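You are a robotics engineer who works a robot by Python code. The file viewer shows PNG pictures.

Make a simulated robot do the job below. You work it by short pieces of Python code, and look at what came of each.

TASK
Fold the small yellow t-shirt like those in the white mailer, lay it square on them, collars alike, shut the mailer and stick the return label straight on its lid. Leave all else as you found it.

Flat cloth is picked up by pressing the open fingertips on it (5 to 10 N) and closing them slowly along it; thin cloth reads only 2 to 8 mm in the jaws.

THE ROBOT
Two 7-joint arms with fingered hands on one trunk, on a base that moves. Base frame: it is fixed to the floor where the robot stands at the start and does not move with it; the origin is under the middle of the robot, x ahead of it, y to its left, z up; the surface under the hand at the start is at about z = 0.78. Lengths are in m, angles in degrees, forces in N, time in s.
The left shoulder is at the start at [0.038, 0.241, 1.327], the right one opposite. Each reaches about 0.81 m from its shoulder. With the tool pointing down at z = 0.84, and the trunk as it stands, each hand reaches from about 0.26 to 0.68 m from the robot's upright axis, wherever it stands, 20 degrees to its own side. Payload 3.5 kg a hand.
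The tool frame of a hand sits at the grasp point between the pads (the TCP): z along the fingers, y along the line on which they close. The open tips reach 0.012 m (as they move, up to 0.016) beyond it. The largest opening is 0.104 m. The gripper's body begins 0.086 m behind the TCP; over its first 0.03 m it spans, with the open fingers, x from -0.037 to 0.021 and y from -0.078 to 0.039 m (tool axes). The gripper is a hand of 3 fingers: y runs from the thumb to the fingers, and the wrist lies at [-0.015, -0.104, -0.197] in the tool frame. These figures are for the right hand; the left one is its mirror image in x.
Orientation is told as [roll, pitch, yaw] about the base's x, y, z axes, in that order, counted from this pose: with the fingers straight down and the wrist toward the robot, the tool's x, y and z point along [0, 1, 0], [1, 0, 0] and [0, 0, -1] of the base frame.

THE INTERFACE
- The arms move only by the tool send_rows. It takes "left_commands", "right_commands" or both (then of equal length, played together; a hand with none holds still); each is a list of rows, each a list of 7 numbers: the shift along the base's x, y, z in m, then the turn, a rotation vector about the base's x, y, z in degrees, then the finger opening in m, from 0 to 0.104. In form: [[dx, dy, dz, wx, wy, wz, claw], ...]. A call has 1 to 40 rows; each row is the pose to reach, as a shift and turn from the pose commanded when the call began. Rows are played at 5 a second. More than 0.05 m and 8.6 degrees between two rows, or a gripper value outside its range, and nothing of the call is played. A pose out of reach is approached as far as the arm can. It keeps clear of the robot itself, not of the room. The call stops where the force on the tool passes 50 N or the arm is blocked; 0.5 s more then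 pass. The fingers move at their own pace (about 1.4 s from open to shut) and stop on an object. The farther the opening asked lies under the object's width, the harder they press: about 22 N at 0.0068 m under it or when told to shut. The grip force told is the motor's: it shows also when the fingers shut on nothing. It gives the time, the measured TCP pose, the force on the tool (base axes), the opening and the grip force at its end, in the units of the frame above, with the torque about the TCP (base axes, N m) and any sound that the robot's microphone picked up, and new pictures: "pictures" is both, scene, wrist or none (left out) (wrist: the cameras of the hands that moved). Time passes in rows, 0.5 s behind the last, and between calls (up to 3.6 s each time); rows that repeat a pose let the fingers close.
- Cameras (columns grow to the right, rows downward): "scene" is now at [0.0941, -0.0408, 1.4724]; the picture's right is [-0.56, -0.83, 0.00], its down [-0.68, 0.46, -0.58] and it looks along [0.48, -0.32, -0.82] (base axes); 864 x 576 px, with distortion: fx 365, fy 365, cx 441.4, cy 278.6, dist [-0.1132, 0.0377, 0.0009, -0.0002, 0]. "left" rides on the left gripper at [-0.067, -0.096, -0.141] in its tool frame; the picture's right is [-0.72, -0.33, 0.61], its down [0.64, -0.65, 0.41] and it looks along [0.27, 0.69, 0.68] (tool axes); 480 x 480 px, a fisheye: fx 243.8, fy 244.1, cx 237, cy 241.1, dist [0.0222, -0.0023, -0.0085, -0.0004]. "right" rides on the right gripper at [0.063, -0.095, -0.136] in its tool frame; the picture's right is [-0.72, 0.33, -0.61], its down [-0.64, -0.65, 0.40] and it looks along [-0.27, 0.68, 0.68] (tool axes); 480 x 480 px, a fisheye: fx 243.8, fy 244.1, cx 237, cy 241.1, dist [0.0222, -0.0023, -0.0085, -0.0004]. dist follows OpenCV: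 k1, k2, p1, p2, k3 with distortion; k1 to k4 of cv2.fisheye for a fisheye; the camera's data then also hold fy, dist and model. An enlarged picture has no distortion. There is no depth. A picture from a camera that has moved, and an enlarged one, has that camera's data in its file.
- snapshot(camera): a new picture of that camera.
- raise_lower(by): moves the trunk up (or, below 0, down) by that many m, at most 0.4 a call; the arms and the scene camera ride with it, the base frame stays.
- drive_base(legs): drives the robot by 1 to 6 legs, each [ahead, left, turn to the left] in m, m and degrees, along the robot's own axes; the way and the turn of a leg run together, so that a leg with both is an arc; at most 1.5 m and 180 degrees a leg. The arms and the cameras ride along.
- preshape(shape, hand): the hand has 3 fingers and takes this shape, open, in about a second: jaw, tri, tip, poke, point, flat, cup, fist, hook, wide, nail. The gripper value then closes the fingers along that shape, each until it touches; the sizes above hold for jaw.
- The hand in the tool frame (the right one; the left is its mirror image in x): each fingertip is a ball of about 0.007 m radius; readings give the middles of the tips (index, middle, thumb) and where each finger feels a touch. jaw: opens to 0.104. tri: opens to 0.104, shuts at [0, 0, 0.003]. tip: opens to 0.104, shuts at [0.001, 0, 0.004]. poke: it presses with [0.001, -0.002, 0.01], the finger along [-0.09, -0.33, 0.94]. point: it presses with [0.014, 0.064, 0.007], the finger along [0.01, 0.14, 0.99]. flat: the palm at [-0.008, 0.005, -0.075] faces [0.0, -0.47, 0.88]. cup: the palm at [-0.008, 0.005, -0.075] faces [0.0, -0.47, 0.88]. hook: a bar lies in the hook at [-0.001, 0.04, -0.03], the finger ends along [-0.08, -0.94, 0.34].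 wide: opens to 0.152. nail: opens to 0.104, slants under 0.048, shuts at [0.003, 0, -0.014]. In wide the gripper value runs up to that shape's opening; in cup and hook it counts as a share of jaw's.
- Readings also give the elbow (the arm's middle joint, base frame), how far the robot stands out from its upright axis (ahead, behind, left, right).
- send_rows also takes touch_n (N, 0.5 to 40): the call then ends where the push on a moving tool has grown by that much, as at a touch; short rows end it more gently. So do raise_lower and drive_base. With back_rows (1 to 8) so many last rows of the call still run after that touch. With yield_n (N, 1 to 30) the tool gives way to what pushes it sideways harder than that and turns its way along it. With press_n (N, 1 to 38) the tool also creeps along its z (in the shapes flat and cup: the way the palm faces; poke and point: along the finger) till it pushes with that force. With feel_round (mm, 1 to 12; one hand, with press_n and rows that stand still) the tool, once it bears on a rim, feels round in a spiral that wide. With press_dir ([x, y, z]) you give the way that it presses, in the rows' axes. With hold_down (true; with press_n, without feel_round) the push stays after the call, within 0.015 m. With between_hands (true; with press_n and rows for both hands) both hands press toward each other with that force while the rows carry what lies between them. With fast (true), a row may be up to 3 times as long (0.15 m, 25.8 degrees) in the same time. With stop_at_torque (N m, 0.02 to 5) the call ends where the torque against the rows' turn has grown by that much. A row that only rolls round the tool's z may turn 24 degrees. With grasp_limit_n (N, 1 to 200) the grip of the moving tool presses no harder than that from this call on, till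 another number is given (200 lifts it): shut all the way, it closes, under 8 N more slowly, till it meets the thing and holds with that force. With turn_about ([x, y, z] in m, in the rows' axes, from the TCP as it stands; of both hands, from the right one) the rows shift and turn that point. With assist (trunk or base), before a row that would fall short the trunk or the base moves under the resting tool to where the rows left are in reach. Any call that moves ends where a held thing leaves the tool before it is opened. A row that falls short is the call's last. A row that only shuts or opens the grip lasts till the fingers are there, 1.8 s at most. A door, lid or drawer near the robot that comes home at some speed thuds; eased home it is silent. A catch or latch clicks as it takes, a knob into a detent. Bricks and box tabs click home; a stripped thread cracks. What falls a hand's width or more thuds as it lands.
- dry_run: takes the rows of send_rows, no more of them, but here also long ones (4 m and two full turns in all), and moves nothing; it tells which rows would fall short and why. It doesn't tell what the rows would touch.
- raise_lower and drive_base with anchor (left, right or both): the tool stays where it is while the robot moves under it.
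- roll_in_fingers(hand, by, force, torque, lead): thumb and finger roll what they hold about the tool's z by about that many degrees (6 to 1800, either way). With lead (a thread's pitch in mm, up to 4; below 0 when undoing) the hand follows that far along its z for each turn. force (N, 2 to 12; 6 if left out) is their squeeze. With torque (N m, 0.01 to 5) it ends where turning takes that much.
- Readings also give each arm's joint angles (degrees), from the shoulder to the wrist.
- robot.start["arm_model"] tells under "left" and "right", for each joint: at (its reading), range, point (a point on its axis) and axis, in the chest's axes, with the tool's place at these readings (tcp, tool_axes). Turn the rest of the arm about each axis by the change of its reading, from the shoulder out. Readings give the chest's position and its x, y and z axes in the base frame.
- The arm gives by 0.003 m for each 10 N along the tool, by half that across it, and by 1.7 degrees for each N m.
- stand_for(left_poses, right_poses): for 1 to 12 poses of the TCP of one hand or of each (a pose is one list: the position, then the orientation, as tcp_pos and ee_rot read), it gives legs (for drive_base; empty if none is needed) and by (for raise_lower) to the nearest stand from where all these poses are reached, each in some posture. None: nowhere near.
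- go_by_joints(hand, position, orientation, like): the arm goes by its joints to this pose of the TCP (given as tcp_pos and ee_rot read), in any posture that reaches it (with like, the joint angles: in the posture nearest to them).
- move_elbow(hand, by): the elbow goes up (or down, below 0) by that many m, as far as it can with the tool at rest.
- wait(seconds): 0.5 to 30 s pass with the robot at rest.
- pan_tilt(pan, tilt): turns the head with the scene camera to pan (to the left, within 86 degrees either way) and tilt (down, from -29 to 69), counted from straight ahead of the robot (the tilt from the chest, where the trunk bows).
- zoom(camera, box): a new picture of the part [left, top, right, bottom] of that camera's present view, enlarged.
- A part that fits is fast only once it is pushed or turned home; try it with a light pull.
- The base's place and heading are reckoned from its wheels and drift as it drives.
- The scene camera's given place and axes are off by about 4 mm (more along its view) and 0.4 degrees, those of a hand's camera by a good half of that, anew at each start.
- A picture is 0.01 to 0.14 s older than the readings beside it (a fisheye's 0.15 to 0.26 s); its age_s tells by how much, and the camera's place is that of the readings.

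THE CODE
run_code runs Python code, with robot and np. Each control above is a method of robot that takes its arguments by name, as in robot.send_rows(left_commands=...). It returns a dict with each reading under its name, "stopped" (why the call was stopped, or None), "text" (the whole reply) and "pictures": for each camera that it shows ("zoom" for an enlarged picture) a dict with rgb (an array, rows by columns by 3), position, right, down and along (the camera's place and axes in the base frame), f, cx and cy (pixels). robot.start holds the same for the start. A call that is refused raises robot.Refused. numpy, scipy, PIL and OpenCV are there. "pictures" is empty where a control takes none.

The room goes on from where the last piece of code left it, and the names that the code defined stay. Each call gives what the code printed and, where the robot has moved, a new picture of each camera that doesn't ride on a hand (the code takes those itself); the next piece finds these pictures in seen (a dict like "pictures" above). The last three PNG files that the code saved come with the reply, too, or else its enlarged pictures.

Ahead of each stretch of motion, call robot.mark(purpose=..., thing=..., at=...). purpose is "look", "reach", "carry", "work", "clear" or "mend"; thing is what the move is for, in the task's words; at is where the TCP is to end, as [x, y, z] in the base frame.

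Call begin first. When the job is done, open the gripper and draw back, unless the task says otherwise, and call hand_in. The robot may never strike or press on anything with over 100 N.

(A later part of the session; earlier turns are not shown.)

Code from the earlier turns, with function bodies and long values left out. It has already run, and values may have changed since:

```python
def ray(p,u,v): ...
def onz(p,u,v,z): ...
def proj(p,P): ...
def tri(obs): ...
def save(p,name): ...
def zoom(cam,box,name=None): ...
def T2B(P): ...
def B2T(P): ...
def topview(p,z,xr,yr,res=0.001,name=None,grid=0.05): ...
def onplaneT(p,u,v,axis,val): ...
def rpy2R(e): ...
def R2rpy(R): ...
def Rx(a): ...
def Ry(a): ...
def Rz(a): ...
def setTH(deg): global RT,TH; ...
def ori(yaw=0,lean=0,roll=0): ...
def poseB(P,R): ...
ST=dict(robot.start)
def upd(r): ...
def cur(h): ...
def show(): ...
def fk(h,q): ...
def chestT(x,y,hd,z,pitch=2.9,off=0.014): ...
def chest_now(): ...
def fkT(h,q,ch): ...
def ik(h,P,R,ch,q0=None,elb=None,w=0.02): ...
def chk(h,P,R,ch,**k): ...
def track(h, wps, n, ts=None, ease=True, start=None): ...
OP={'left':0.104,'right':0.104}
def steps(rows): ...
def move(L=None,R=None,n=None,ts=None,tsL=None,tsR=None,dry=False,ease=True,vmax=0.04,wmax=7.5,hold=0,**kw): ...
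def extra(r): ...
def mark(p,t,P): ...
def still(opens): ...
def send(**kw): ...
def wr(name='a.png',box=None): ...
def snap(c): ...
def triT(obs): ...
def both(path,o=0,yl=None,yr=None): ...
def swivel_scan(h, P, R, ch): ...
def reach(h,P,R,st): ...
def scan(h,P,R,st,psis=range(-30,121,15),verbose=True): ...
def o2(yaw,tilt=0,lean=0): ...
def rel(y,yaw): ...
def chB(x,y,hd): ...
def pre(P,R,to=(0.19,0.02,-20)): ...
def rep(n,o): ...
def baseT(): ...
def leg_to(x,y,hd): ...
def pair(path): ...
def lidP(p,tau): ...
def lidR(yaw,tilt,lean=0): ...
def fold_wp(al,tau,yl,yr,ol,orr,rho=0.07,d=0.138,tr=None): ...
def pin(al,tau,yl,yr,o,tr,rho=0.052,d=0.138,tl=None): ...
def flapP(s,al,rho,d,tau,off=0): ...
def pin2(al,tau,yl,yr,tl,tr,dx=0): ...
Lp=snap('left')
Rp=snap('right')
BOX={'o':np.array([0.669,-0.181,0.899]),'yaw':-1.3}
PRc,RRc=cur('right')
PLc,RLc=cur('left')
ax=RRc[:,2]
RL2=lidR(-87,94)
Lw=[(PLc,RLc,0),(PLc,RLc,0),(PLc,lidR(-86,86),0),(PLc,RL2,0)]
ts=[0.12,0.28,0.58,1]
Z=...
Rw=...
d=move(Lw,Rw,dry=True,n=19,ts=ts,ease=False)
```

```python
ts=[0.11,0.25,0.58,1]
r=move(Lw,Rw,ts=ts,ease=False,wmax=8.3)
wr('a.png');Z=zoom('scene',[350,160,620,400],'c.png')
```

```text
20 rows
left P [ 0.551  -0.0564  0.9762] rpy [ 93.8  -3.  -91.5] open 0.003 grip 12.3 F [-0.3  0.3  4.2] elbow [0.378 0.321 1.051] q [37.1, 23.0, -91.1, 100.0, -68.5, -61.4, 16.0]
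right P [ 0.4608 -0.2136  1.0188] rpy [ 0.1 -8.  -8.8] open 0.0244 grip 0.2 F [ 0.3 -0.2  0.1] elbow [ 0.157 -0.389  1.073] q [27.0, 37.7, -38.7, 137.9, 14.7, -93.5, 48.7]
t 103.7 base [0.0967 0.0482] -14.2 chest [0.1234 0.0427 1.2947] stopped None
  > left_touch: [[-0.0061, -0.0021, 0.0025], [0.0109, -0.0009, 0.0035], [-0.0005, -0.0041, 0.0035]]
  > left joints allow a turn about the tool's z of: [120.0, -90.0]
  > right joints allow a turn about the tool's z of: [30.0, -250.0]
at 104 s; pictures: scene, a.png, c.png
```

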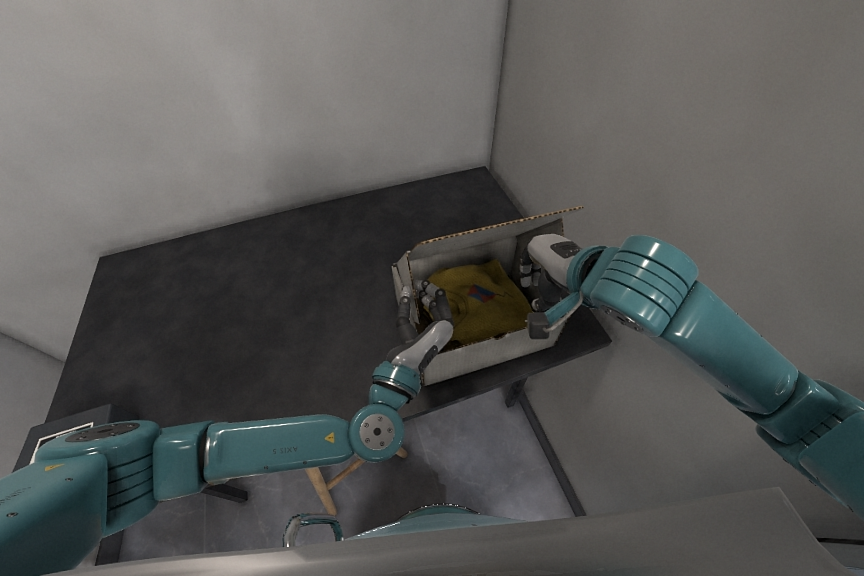

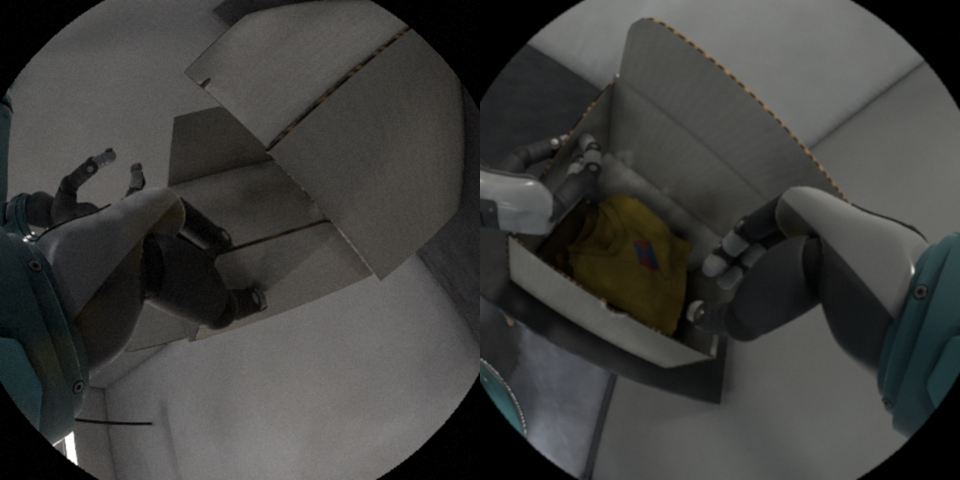

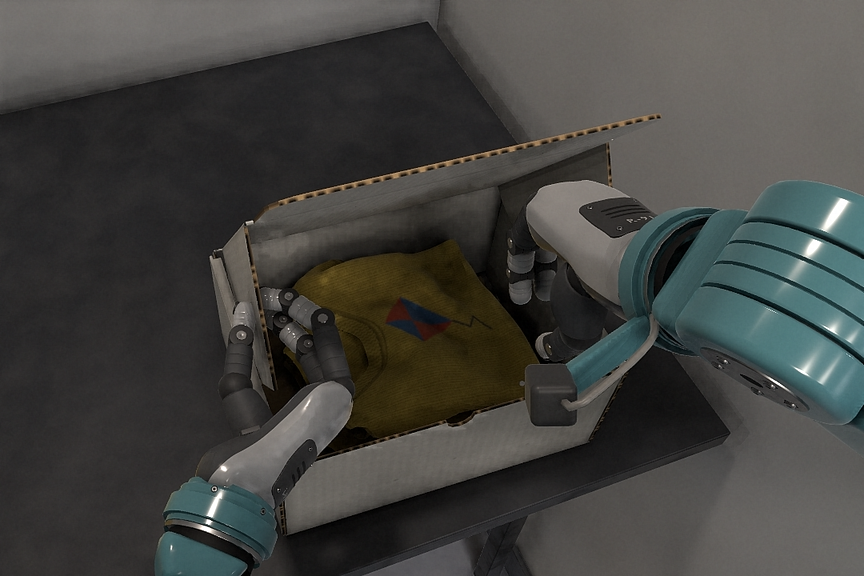

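```python
r=upd(robot.move_elbow(hand='right',by=-0.04));show();extra(r)
r=upd(robot.raise_lower(by=0.13,anchor='left'));show();extra(r)
wr('a.png');Z=zoom('scene',[350,180,620,420],'c.png')
```

```text
left P [ 0.551  -0.0563  0.976 ] rpy [ 93.8  -3.  -91.5] open 0.0023 grip 11.2 F [-1.1 -0.1  3.5] elbow [0.378 0.321 1.051] q [37.1, 23.0, -91.1, 100.0, -68.5, -61.4, 16.0]
right P [ 0.4608 -0.2133  1.0181] rpy [-0.1 -7.8 -8.9] open 0.0244 grip 0.1 F [ 0.4 -0.6 -0.3] elbow [ 0.147 -0.345  1.038] q [19.6, 28.0, -29.2, 137.7, 9.9, -96.4, 36.7]
t 104.8 base [0.0967 0.0482] -14.2 chest [0.1234 0.0428 1.2947] stopped None
  > left_touch: [[-0.0053, -0.002, 0.0031], -, [-0.0016, -0.0036, 0.0025]]
left P [ 0.551  -0.0563  0.9754] rpy [ 93.8  -2.9 -91.5] open 0.0023 grip 8.7 F [-0.9 -0.3  3.2] elbow [0.334 0.259 1.161] q [31.2, 9.3, -98.3, 59.7, -83.6, -63.0, 47.1]
right P [ 0.4612 -0.2139  1.1482] rpy [-0.1 -7.8 -8.9] open 0.0244 grip 0.0 F [ 0.8 -0.  -0.6] elbow [ 0.136 -0.309  1.154] q [15.5, 20.9, -23.8, 134.0, 7.6, -96.1, 28.1]
t 107.5 base [0.0967 0.0482] -14.2 chest [0.1064 0.047  1.4244] stopped None
  > left_touch: [[-0.0052, -0.0021, 0.0033], [0.0116, 0.0005, 0.0026], [-0.0009, -0.0039, 0.0026]]
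at 107 s; pictures: scene, a.png, c.png
```

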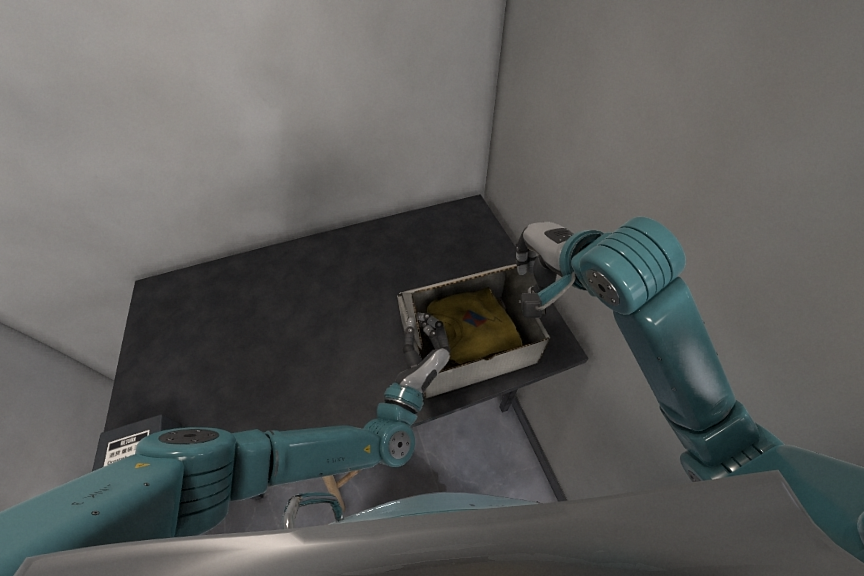

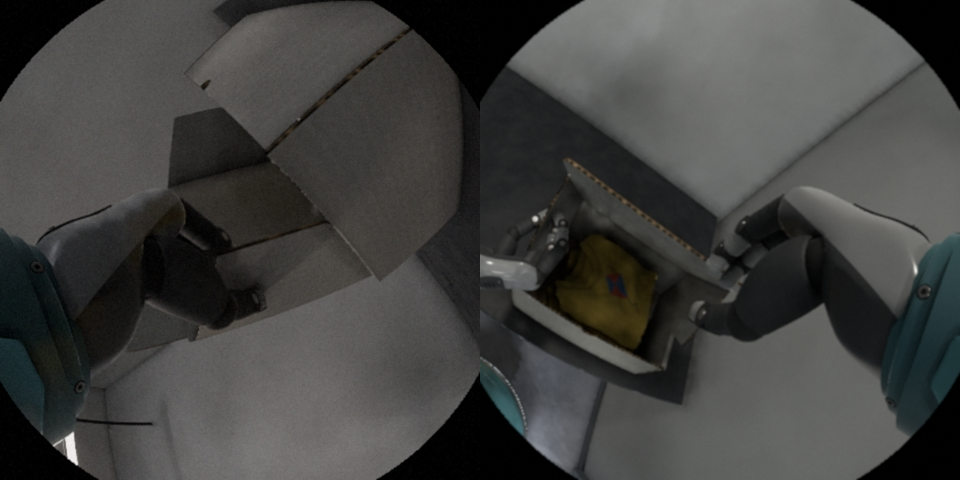

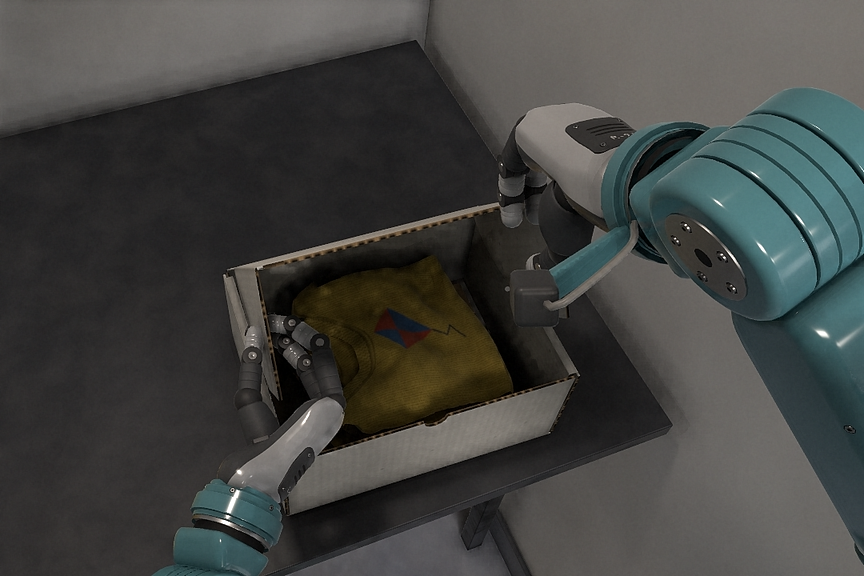

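```python
Rp=snap('right');Lp=snap('left')
print('crease L',triT([(Z,256,269),(Lp,188,340)]),'FL',triT([(Lp,267,151),(Rp,33,291)]))
LL=0.195
def ffP(tau,gam,rho,y,off):
    g=np.radians(gam)
    return lidP([-rho*np.sin(g)+off*np.cos(g),y,LL+rho*np.cos(g)+off*np.sin(g)],tau)
def push(tau,gam,rho,lean,o,y=0.026,off=0.009):
    R=lidR(0,0,lean);F=ffP(tau,gam,rho,y,off)
    return (F-R@[-0.0025,o/2+0.007,0.004],R,o)
TAU=35.5;BOX['o']=np.array([0.671,-0.182,0.899])
p0=push(TAU,-6,0.062,8,0.04)
Rw=[(p0[0]+[-0.012,-0.01,0.034],p0[1],0.04),p0,push(TAU,20,0.061,10,0.04),push(TAU,43,0.06,15,0.04),push(TAU,66,0.06,22,0.036),push(TAU,88,0.06,28,0.03)]
print([w[0] for w in Rw])
PLc,RLc=cur('left')
Lw=[(PLc,RLc,0)]*6
ts=[0.24,0.38,0.54,0.69,0.84,1]
d=move(Lw,Rw,dry=True,n=20,ts=ts,ease=False)
if 'every row' in d['text']:
    mark('work','white mailer',Rw[-1][0])
    r=move(Lw,Rw,n=20,ts=ts,ease=False,grasp_limit_n=22)
    wr('a.png');Z=zoom('scene',[350,200,620,440],'c.png')
```

```text
crease L (array([ 0.5582, -0.0556,  1.0565]), array([0.0009, 0.0009])) FL (array([ 0.468 , -0.0501,  0.8956]), array([0.0071, 0.0071]))
[array([ 0.4965, -0.1598,  1.1503]), array([ 0.5085, -0.1498,  1.1163]), array([ 0.486 , -0.1493,  1.099 ]), array([ 0.4743, -0.149 ,  1.0754]), array([ 0.4732, -0.149 ,  1.049 ]), array([ 0.4822, -0.1492,  1.0253])]
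20 rows every row is in reach
left fingertips at the last pose, as now bent (base frame): [[0.362, -0.425, 0.971], [0.359, -0.425, 0.987], [0.371, -0.415, 0.975]]
right fingertips at the last pose, as now bent (base frame): [[0.265, -0.448, 1.031], [0.253, -0.46, 1.031], [0.236, -0.428, 1.014]]
20 rows
left P [ 0.5515 -0.0561  0.9759] rpy [ 93.9  -3.  -91.5] open 0.0017 grip 15.1 F [ 1.6 -0.1  1.5] elbow [0.333 0.259 1.161] q [31.3, 9.3, -98.3, 59.6, -83.7, -63.1, 47.2]
right P [ 0.4807 -0.148   1.028 ] rpy [  0.1 -28.4  -1.1] open 0.0287 grip 0.0 F [-0.4  0.3  4.7] elbow [ 0.038 -0.27   1.133] q [-5.4, 19.0, -33.6, 116.0, -23.1, -42.2, 38.9]
t 112.1 base [0.0967 0.0482] -14.2 chest [0.1063 0.0473 1.4245] stopped None
  > left_touch: [[-0.0082, -0.001, 0.0029], [0.011, -0.0001, 0.0038], [-0.003, -0.0037, 0.0018]]
  > right_touch: [[0.0104, 0.0246, 0.0119], -, -]
  > left joints allow a turn about the tool's z of: [80.0, -20.0]
  > right joints allow a turn about the tool's z of: [20.0, -90.0]
at 112 s; pictures: scene, a.png, c.png
```

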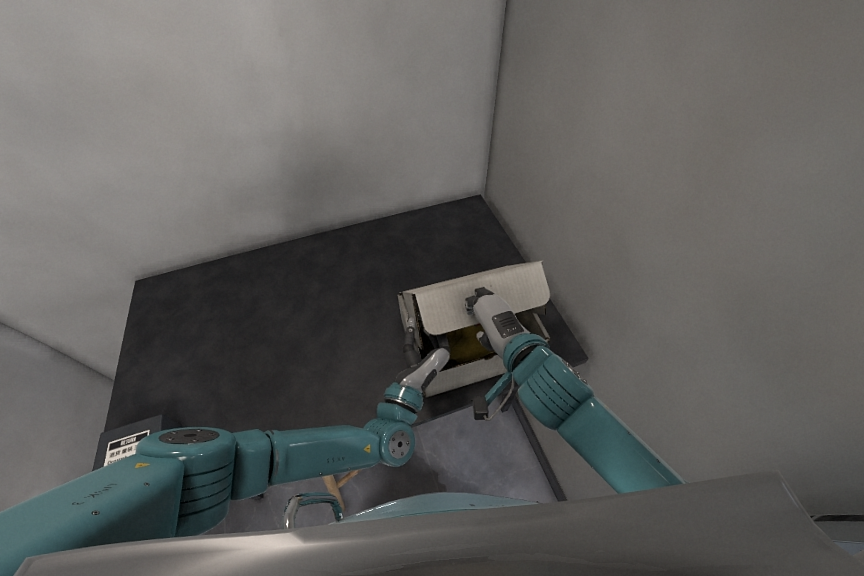

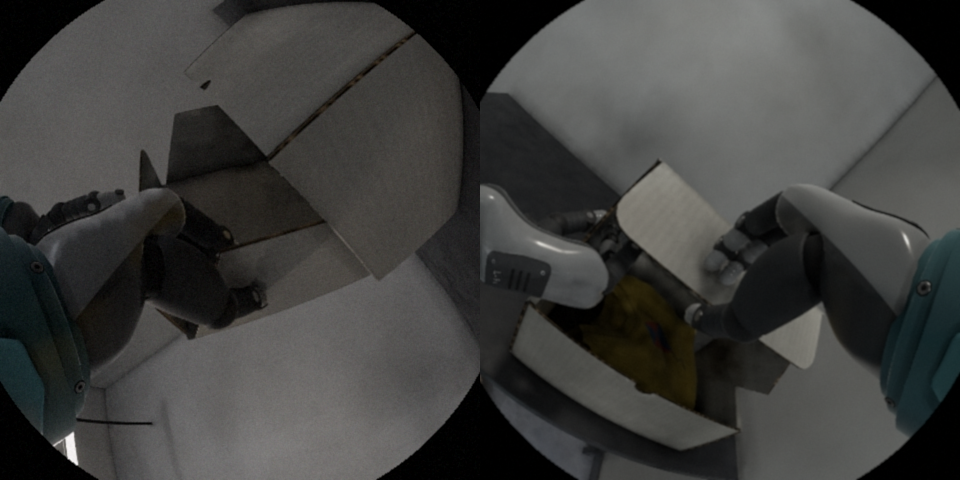

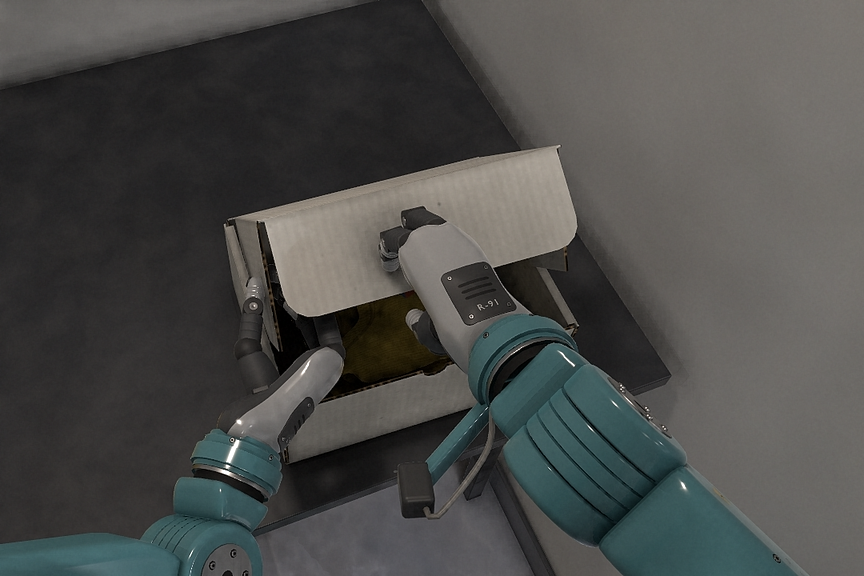

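```python
Rp=snap('right');Lp=snap('left')
cl=triT([(Z,258,221),(Rp,180,159)]);print('crease L',cl)
print('corner L',triT([(Z,292,309),(Rp,137,210)]),'corner R',triT([(Z,574,238),(Rp,326,368)]))
print('FL',triT([(Lp,270,160),(Rp,46,303)]),'FR',triT([(Z,577,326),(Rp,260,430),(Lp,185,73)]),'FLbot',onplaneT(Z,287,463,2,0.778), 'BL',triT([(Z,223,223),(Lp,380,279)]))
for g in(70,80,90):print(g,ffP(TAU,g,0.075,0.115,0),ffP(TAU,g,0.075,-0.115,0))
print(ST['right_fingertips'])
```

```text
crease L (array([ 0.5579, -0.056 ,  1.0555]), array([0.0001, 0.0001]))
corner L (array([ 0.4971, -0.062 ,  1.0192]), array([0.0004, 0.0004])) corner R (array([ 0.4881, -0.2983,  1.0129]), array([0.0004, 0.0004]))
FL (array([ 0.4728, -0.0402,  0.8989]), array([0.0013, 0.0013])) FR (array([ 0.4635, -0.3171,  0.898 ]), array([0.0009, 0.0016, 0.0009])) FLbot [ 0.4731 -0.0419  0.778 ] BL (array([ 0.6794, -0.0475,  0.8967]), array([0.0017, 0.0017]))
70 [ 0.4881 -0.0628  1.0377] [ 0.4829 -0.2928  1.0377]
80 [ 0.4927 -0.0629  1.0255] [ 0.4875 -0.2929  1.0255]
90 [ 0.4994 -0.0631  1.0142] [ 0.4941 -0.293   1.0142]
[[0.0066, 0.0239, 0.0034], [-0.0115, 0.0224, 0.0041], [0.0006, -0.023, 0.0029]]
at 112 s; pictures: none, as the robot has not moved
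```

```python
BOX={'o':np.array([0.672,-0.184,0.899]),'yaw':-1.9}
def topP(tau,d,y,off=0.0105):
    return lidP([off,y,d],tau)
def press(tau,tilt,d=0.16,y=0.062,off=0.0105):
    R=lidR(-85,tilt);return (topP(tau,d,y,off)-R@[-0.006,0.006,0.004],R,0)
PLc,RLc=cur('left');ax=RLc[:,2]
pp=press(TAU,2,off=0.018);print(pp[0])
Lw=[(PLc-0.003*ax,RLc,0.018),(PLc-0.075*ax,RLc,0.018),([0.485,0.0,0.99],lidR(-87,72),0.01),([0.55,0.0,1.075],lidR(-85,35),0),([0.595,-0.085,1.075],lidR(-85,10),0),pp]
ts=[0.08,0.22,0.40,0.64,0.85,1]
d=move(Lw,None,dry=True,ts=ts,ease=False,wmax=8.2)
if 'every row' in d['text']:
    mark('reach','white mailer',pp[0])
    r=move(Lw[:2],None,n=5,ts=[0.4,1],ease=False)
    wr('a.png');Z=zoom('scene',[350,200,620,440],'c.png')
```

```text
[ 0.6014 -0.1131  1.0439]
20 rows every row is in reach
left fingertips at the last pose, as now bent (base frame): [[0.351, -0.493, 1.041], [0.363, -0.507, 1.04], [0.363, -0.488, 1.041]]
5 rows
left P [ 0.4766 -0.055   0.9712] rpy [ 93.8  -2.9 -91.5] open 0.0172 grip 0.0 F [ 0.2 -0.9  1.4] elbow [0.302 0.27  1.145] q [24.3, 9.9, -99.3, 66.7, -85.7, -68.7, 39.5]
right P [ 0.4803 -0.1482  1.0272] rpy [  0.1 -28.2  -1.1] open 0.0294 grip 0.1 F [-1.   0.5  3.1] elbow [ 0.038 -0.27   1.133] q [-5.4, 19.1, -33.7, 115.9, -23.0, -42.2, 38.9]
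t 115.2 base [0.0967 0.0482] -14.2 chest [0.1059 0.0472 1.4245] stopped None
  > right_touch: [[0.0107, 0.0224, 0.012], -, -]
  > left joints allow a turn about the tool's z of: [100.0, -30.0]
at 115 s; pictures: scene, a.png, c.png
```

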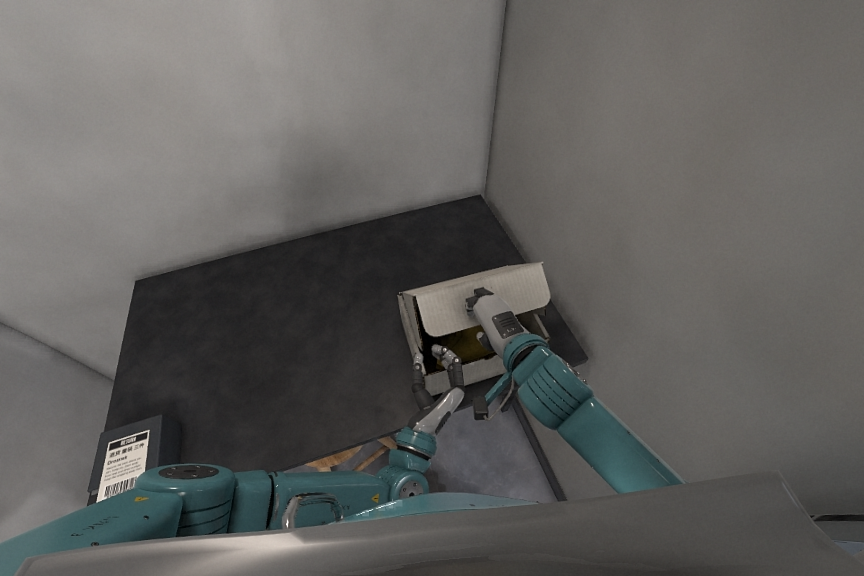

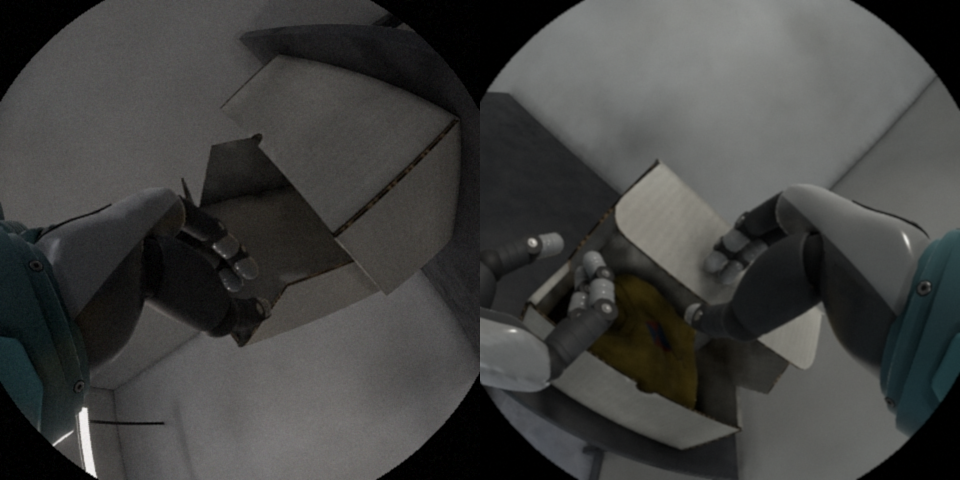

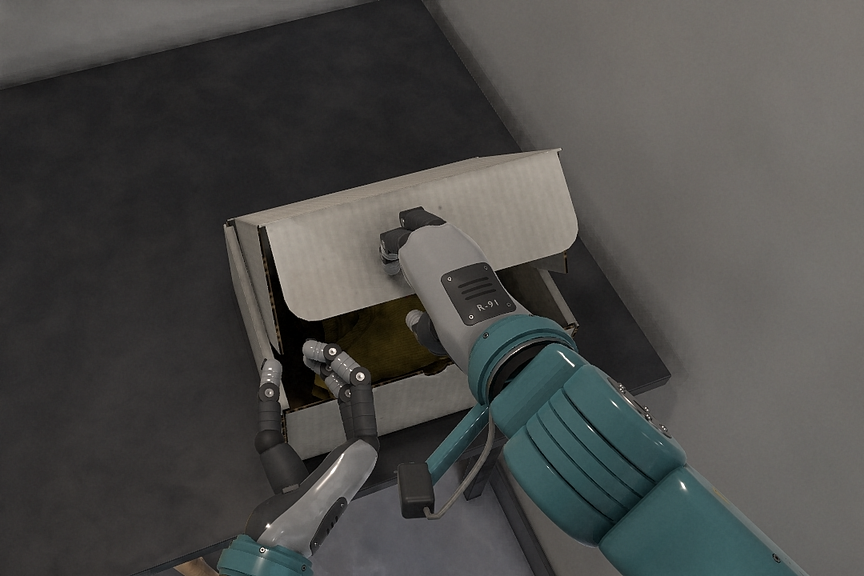

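```python
TAU=36.5
pp=press(TAU,4,off=0.015)
Lw=[([0.476,0.005,0.982],lidR(-87,80),0.01),([0.54,0.015,1.06],lidR(-85,42),0),([0.597,-0.075,1.072],lidR(-85,12),0),pp]
ts=[0.22,0.55,0.83,1]
d=move(Lw,None,dry=True,ts=ts,ease=False,wmax=8.2)
if 'every row' in d['text']:
    mark('reach','white mailer',pp[0])
    r=move(Lw,None,ts=ts,ease=False,wmax=8.2)
    wr('a.png');Z=zoom('scene',[350,200,620,440],'c.png')
```

```text
16 rows every row is in reach
left fingertips at the last pose, as now bent (base frame): [[0.341, -0.5, 1.036], [0.354, -0.511, 1.037], [0.367, -0.479, 1.037]]
16 rows
left P [ 0.5967 -0.1136  1.0409] rpy [  4.3  -0.4 -87. ] open 0.0 grip 22.3 F [-1.3 -0.7  4.8] elbow [0.463 0.23  1.312] q [69.3, 9.9, -90.1, 60.9, 86.1, -40.4, -28.5]
right P [ 0.4806 -0.149   1.0267] rpy [  0.1 -28.2  -1.2] open 0.0287 grip 0.0 F [-1.1  0.9  2.8] elbow [ 0.039 -0.273  1.133] q [-4.9, 19.6, -34.2, 115.9, -23.2, -42.6, 39.8]
t 119.3 base [0.0967 0.0482] -14.2 chest [0.1061 0.047  1.4241] stopped None
  > right_touch: [[0.0097, 0.0228, 0.0119], -, -]
  > left joints allow a turn about the tool's z of: [30.0, 0.0]
at 119 s; pictures: scene, a.png, c.png
```

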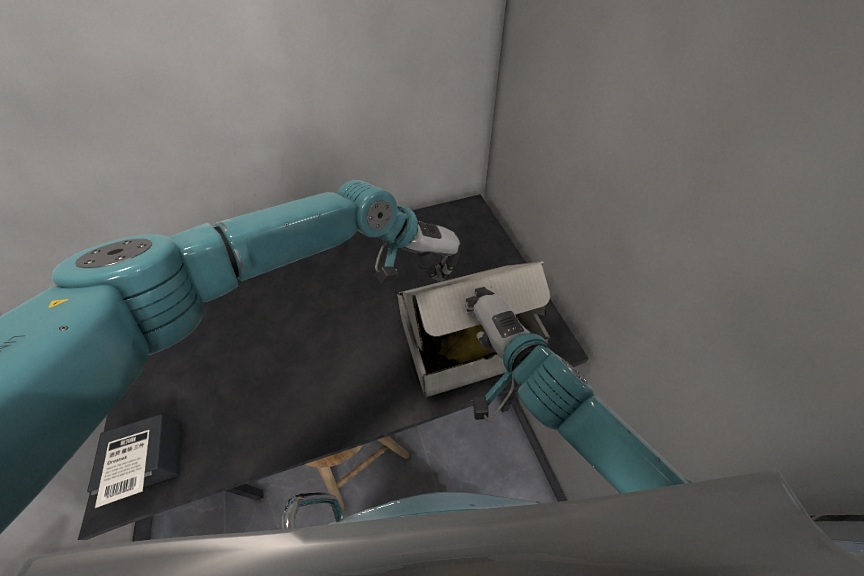

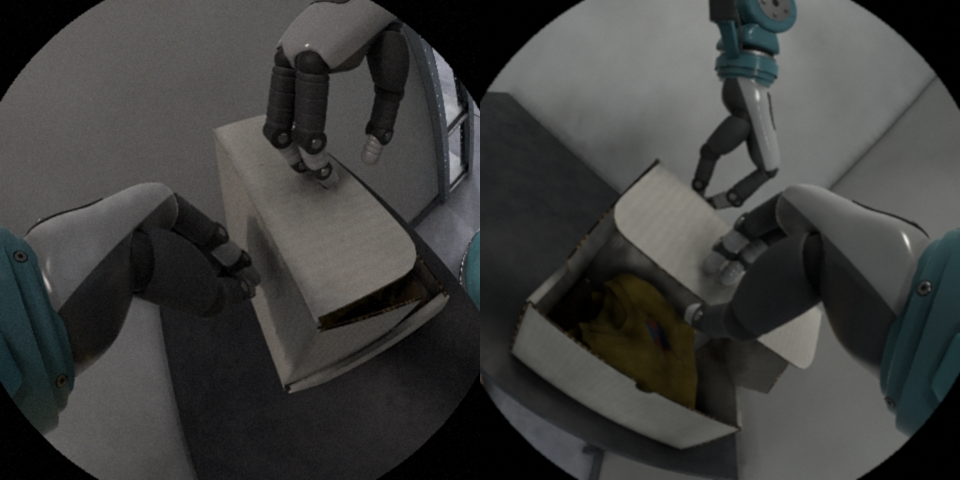

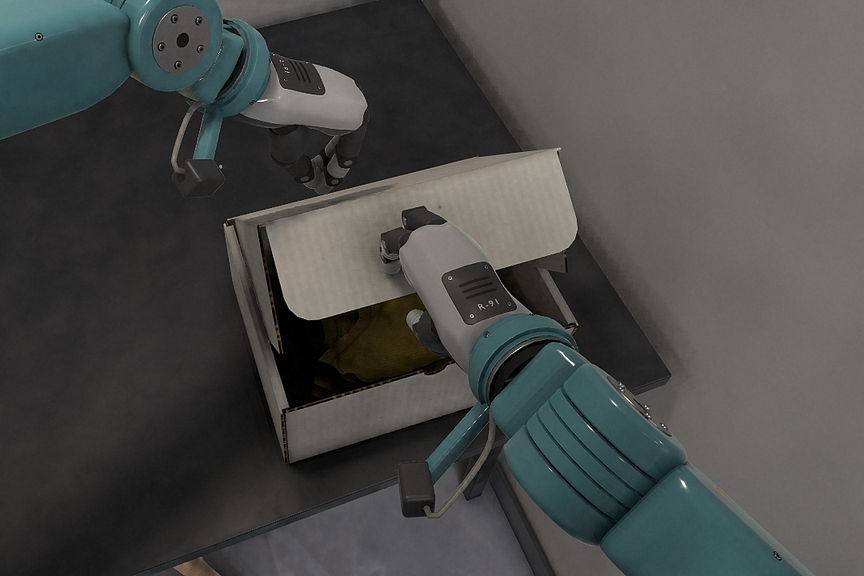

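```python
PRc,RRc=cur('right');F=PRc+RRc@[-0.0025,0.022,0.004]
q=Ry(TAU)@Rz(-BOX['yaw'])@(F-BOX['o']);v=np.array([-q[0],q[2]-LL]);rr=np.linalg.norm(v)
g0=np.degrees(np.arctan2(v[0],v[1])+np.arcsin(0.009/rr));rho0=np.sqrt(rr**2-0.009**2);print(q,rho0,g0)
seq=[(41,91,33,0.034),(48,98,40,0.04),(55,103,46,0.046),(62,106,50,0.05)]
Rw=[push(t,g,rho0,l,o,y=q[1]) for t,g,l,o in seq]
Lw=[press(t,4+(t-36)*0.45) for t,g,l,o in seq]
print([w[0] for w in Rw],[w[0] for w in Lw])
d=move(Lw,Rw,dry=True,n=12,ts=[0.22,0.48,0.74,1])
if 'every row' in d['text']:
    mark('work','white mailer',Rw[-1][0])
    r=move(Lw,Rw,n=12,ts=[0.22,0.48,0.74,1])
    wr('a.png');Z=zoom('scene',[380,250,580,420],'c.png')
```

```text
[-0.0575  0.0264  0.21  ] 0.05875728285756024 84.12266056025108
[array([ 0.4731, -0.1485,  1.0038]), array([ 0.4646, -0.1482,  0.9715]), array([ 0.4593, -0.1481,  0.9409]), array([ 0.4562, -0.148 ,  0.913 ])] [array([ 0.5823, -0.1125,  1.0312]), array([ 0.5672, -0.112 ,  1.0187]), array([ 0.5538, -0.1115,  1.0045]), array([ 0.5422, -0.1112,  0.9887])]
12 rows every row is in reach
left fingertips at the last pose, as now bent (base frame): [[0.31, -0.451, 0.983], [0.324, -0.461, 0.988], [0.318, -0.452, 0.987]]
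right fingertips at the last pose, as now bent (base frame): [[0.247, -0.43, 0.926], [0.235, -0.442, 0.926], [0.222, -0.413, 0.892]]
12 rows
left P [ 0.5425 -0.111   0.9884] rpy [ 15.6  -1.6 -87.1] open 0.0 grip 22.2 F [-0.1 -0.8  5.2] elbow [0.449 0.254 1.277] q [62.3, 13.8, -96.8, 78.3, 44.6, -33.6, 5.1]
right P [ 0.4561 -0.1485  0.9123] rpy [ -0.3 -49.9  -1.5] open 0.0498 grip 0.1 F [1.2 0.9 1.1] elbow [ 0.042 -0.261  1.13 ] q [-4.1, 18.1, -46.7, 74.5, -118.4, -41.0, 138.1]
t 122.8 base [0.0967 0.0482] -14.2 chest [0.1062 0.0471 1.4245] stopped None
  > right_touch: [[0.0095, 0.0352, 0.012], [-0.0108, 0.0302, 0.0118], -]
  > left joints allow a turn about the tool's z of: [10.0, -90.0]
  > right joints allow a turn about the tool's z of: [50.0, -290.0]
at 123 s; pictures: scene, a.png, c.png
```

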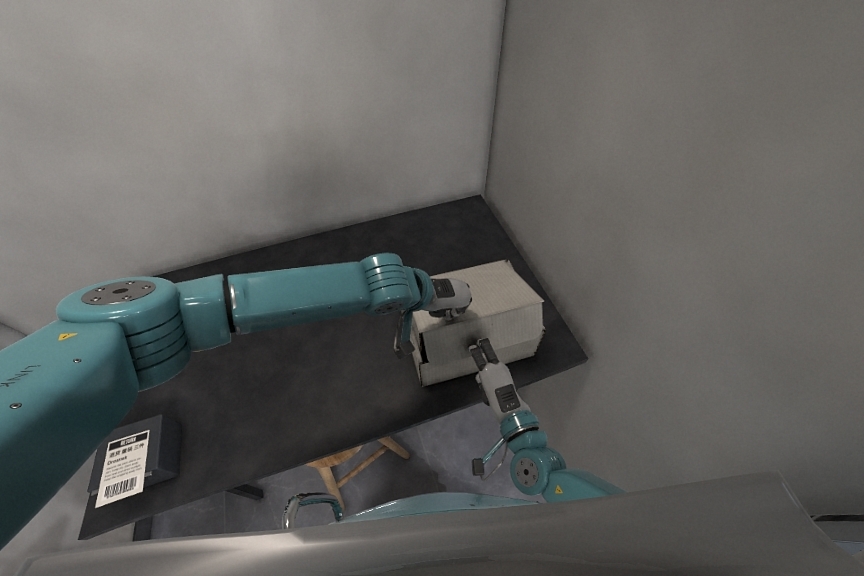

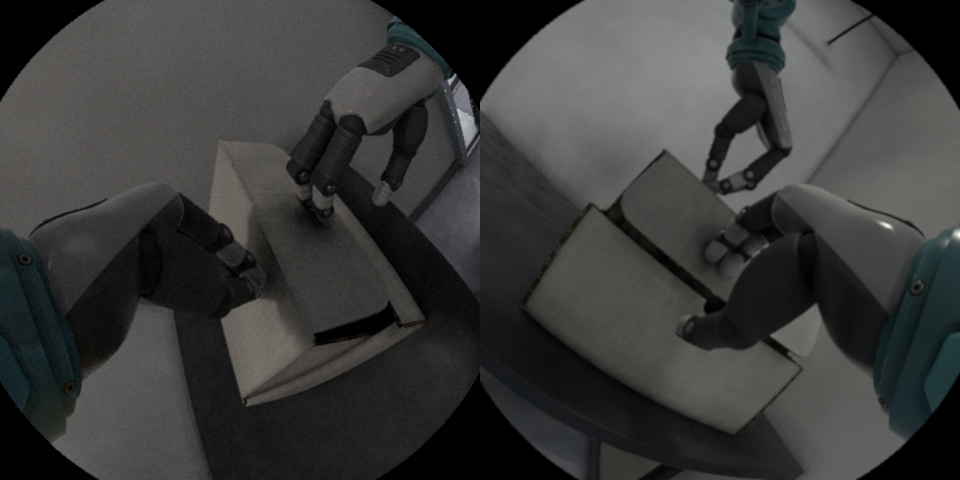

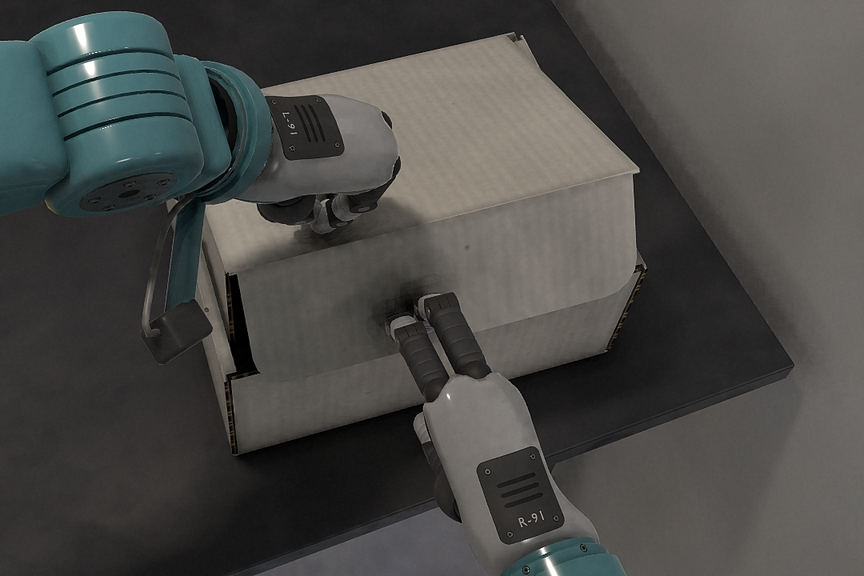

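```python
Lp=snap('left');Rp=snap('right')
Lz=zoom('left',[290,250,440,370],'a.png');Rz_=zoom('right',[90,130,230,290],'b.png');Rz2=zoom('right',[240,290,340,400],'c.png')
print('FL',triT([(Z,225,377),(Lp,426,321),(Rp,111,204)]),'FR',triT([(Z,647,267),(Rp,322,368)]),'FLbot',onplaneT(Z,234,455,2,0.778),'FRbot',onplaneT(Z,606,352,2,0.778))
print('crease L',triT([(Z,224,273),(Lp,314,345),(Rp,186,150)]),'crease R',triT([(Z,639,171),(Lp,219,141)]))
print('BL',triT([(Lp,246,405),(Z,190,215)]),'BR',onplaneT(Z,520,35,2,0.899))
```

```text
FL (array([ 0.4836, -0.04  ,  0.9036]), array([0.0126, 0.0132, 0.0055])) FR (array([ 0.4833, -0.3189,  0.8994]), array([0.001, 0.001])) FLbot [ 0.4987 -0.042   0.778 ] FRbot [ 0.4832 -0.3177  0.778 ]
crease L (array([ 0.5225, -0.0544,  0.9775]), array([0.002 , 0.0015, 0.0017])) crease R (array([ 0.504 , -0.304 ,  0.9859]), array([0.0001, 0.0001]))
BL (array([ 0.5379, -0.0366,  1.0243]), array([0.0039, 0.0039])) BR [ 0.688  -0.3289  0.899 ]
at 123 s; pictures: a.png, b.png, c.png
```

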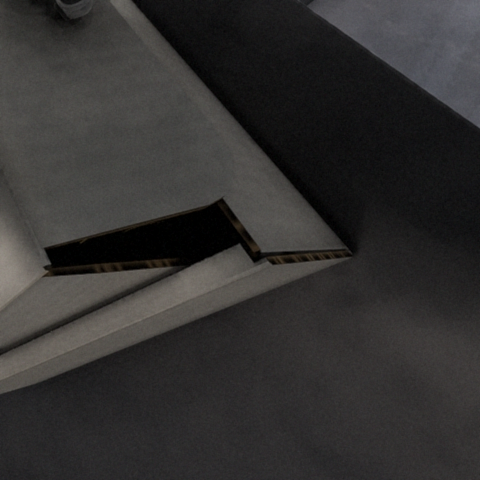

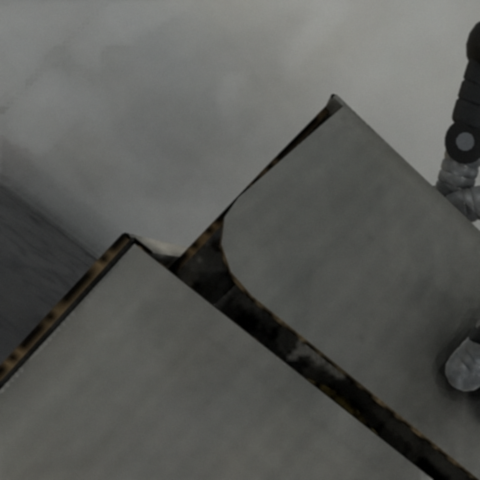

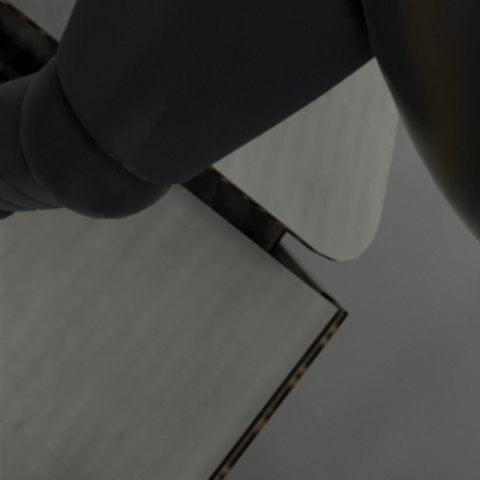

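```python
BOX={'o':np.array([0.694,-0.191,0.899]),'yaw':-3.2}
def fstate(tau):
    PRc,RRc=cur('right');F=PRc+RRc@[-0.0025,OP['right']/2+0.007,0.004]
    q=Ry(tau)@Rz(-BOX['yaw'])@(F-BOX['o']);v=np.array([-q[0],q[2]-LL]);rr=np.linalg.norm(v)
    return q[1],np.sqrt(rr**2-0.009**2),np.degrees(np.arctan2(v[0],v[1])+np.arcsin(0.009/rr))
y0,rho0,g0=fstate(64.5);print(y0,rho0,g0)
Rw=[push(61,g0,rho0,48,0.05,y=y0),push(57,g0,rho0,46,0.05,y=y0)]
Lw=[press(61,22,d=0.14,y=0.062,off=0.024),press(57,26,d=0.09,y=0.055,off=0.0135)]
print([w[0] for w in Rw],[w[0] for w in Lw])
d=move(Lw,Rw,dry=True,n=7)
if 'every row' in d['text']:
    mark('mend','white mailer',Lw[-1][0])
    r=move(Lw,Rw,n=7,ts=[0.5,1])
    wr('a.png');Z=zoom('scene',[380,250,580,420],'c.png')
```

```text
0.02735047309648284 0.062487579584555766 84.23256569188374
[array([ 0.4581, -0.1479,  0.9262]), array([ 0.4612, -0.1481,  0.9419])] [array([ 0.5907, -0.1166,  0.9936]), array([ 0.6326, -0.126 ,  0.9653])]
7 rows every row is in reach
left fingertips at the last pose, as now bent (base frame): [[0.366, -0.524, 0.959], [0.379, -0.534, 0.967], [0.374, -0.525, 0.964]]
right fingertips at the last pose, as now bent (base frame): [[0.257, -0.44, 0.962], [0.244, -0.451, 0.962], [0.221, -0.41, 0.916]]
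7 rows
left P [ 0.6324 -0.1258  0.9653] rpy [ 25.8  -2.1 -88.7] open 0.0 grip 22.2 F [-1.1 -1.2  4.3] elbow [0.439 0.199 1.279] q [63.4, 3.2, -101.9, 50.3, 56.9, -18.3, -13.9]
right P [ 0.462  -0.1477  0.9421] rpy [  0.1 -45.9  -3.8] open 0.0495 grip 0.1 F [1.4 0.5 0.4] elbow [ 0.018 -0.247  1.131] q [-10.0, 16.0, -37.7, 87.5, -107.6, -30.0, 120.5]
t 125.4 base [0.0967 0.0482] -14.2 chest [0.1062 0.047  1.4245] stopped None
  > right_touch: [-, [-0.0109, 0.031, 0.0119], -]
  > left joints allow a turn about the tool's z of: [0.0, 0.0]
  > right joints allow a turn about the tool's z of: [40.0, -300.0]
at 125 s; pictures: scene, a.png, c.png
```

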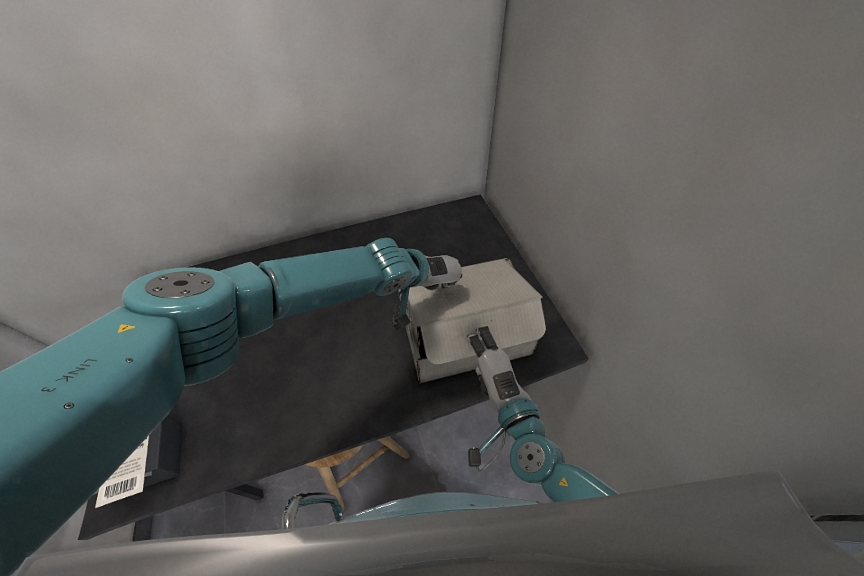

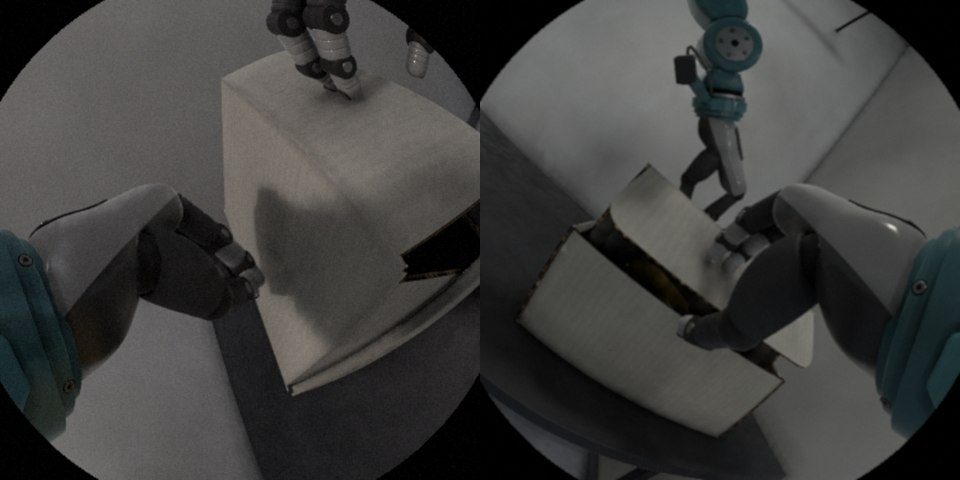

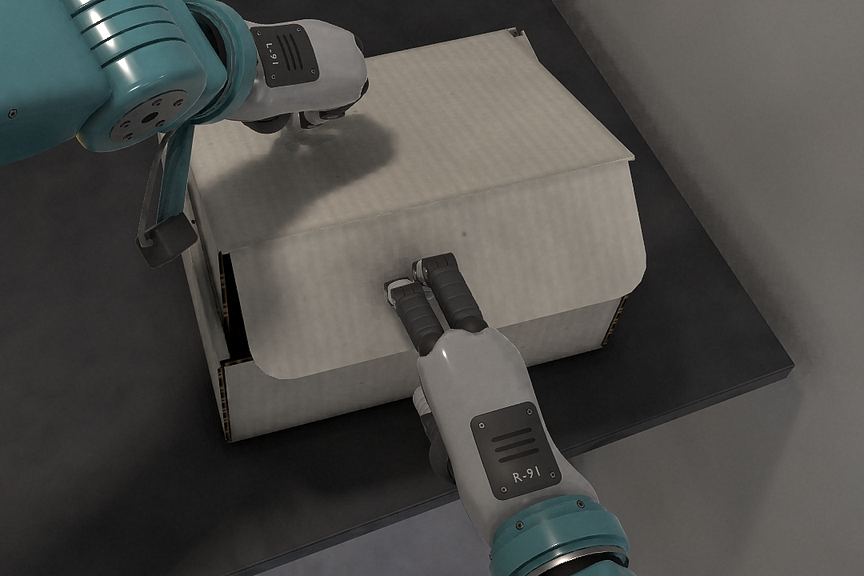

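```python
mark('mend','white mailer',[0.725,-0.13,0.885])
r=upd(robot.raise_lower(by=-0.16,anchor='both'));show();extra(r)
wr('a.png');Z=zoom('scene',[370,215,610,415],'c.png')
```

```text
left P [ 0.6317 -0.1252  0.9654] rpy [ 25.8  -2.1 -88.7] open 0.0 grip 21.6 F [-0.8 -1.   3.7] elbow [0.502 0.255 1.194] q [81.6, 16.4, -94.2, 85.1, 51.0, -41.3, 1.4]
right P [ 0.4622 -0.1485  0.9425] rpy [  0.  -46.   -3.8] open 0.0498 grip 0.0 F [ 2.  -0.5  1.4] elbow [-0.011 -0.254  0.985] q [-16.7, 18.3, -31.7, 127.8, -54.6, -31.1, 57.2]
t 128.6 base [0.0967 0.0482] -14.2 chest [0.1295 0.0411 1.2661] stopped None
  > right_touch: [-, [-0.0119, 0.0308, 0.0119], -]
at 129 s; pictures: scene, a.png, c.png
```

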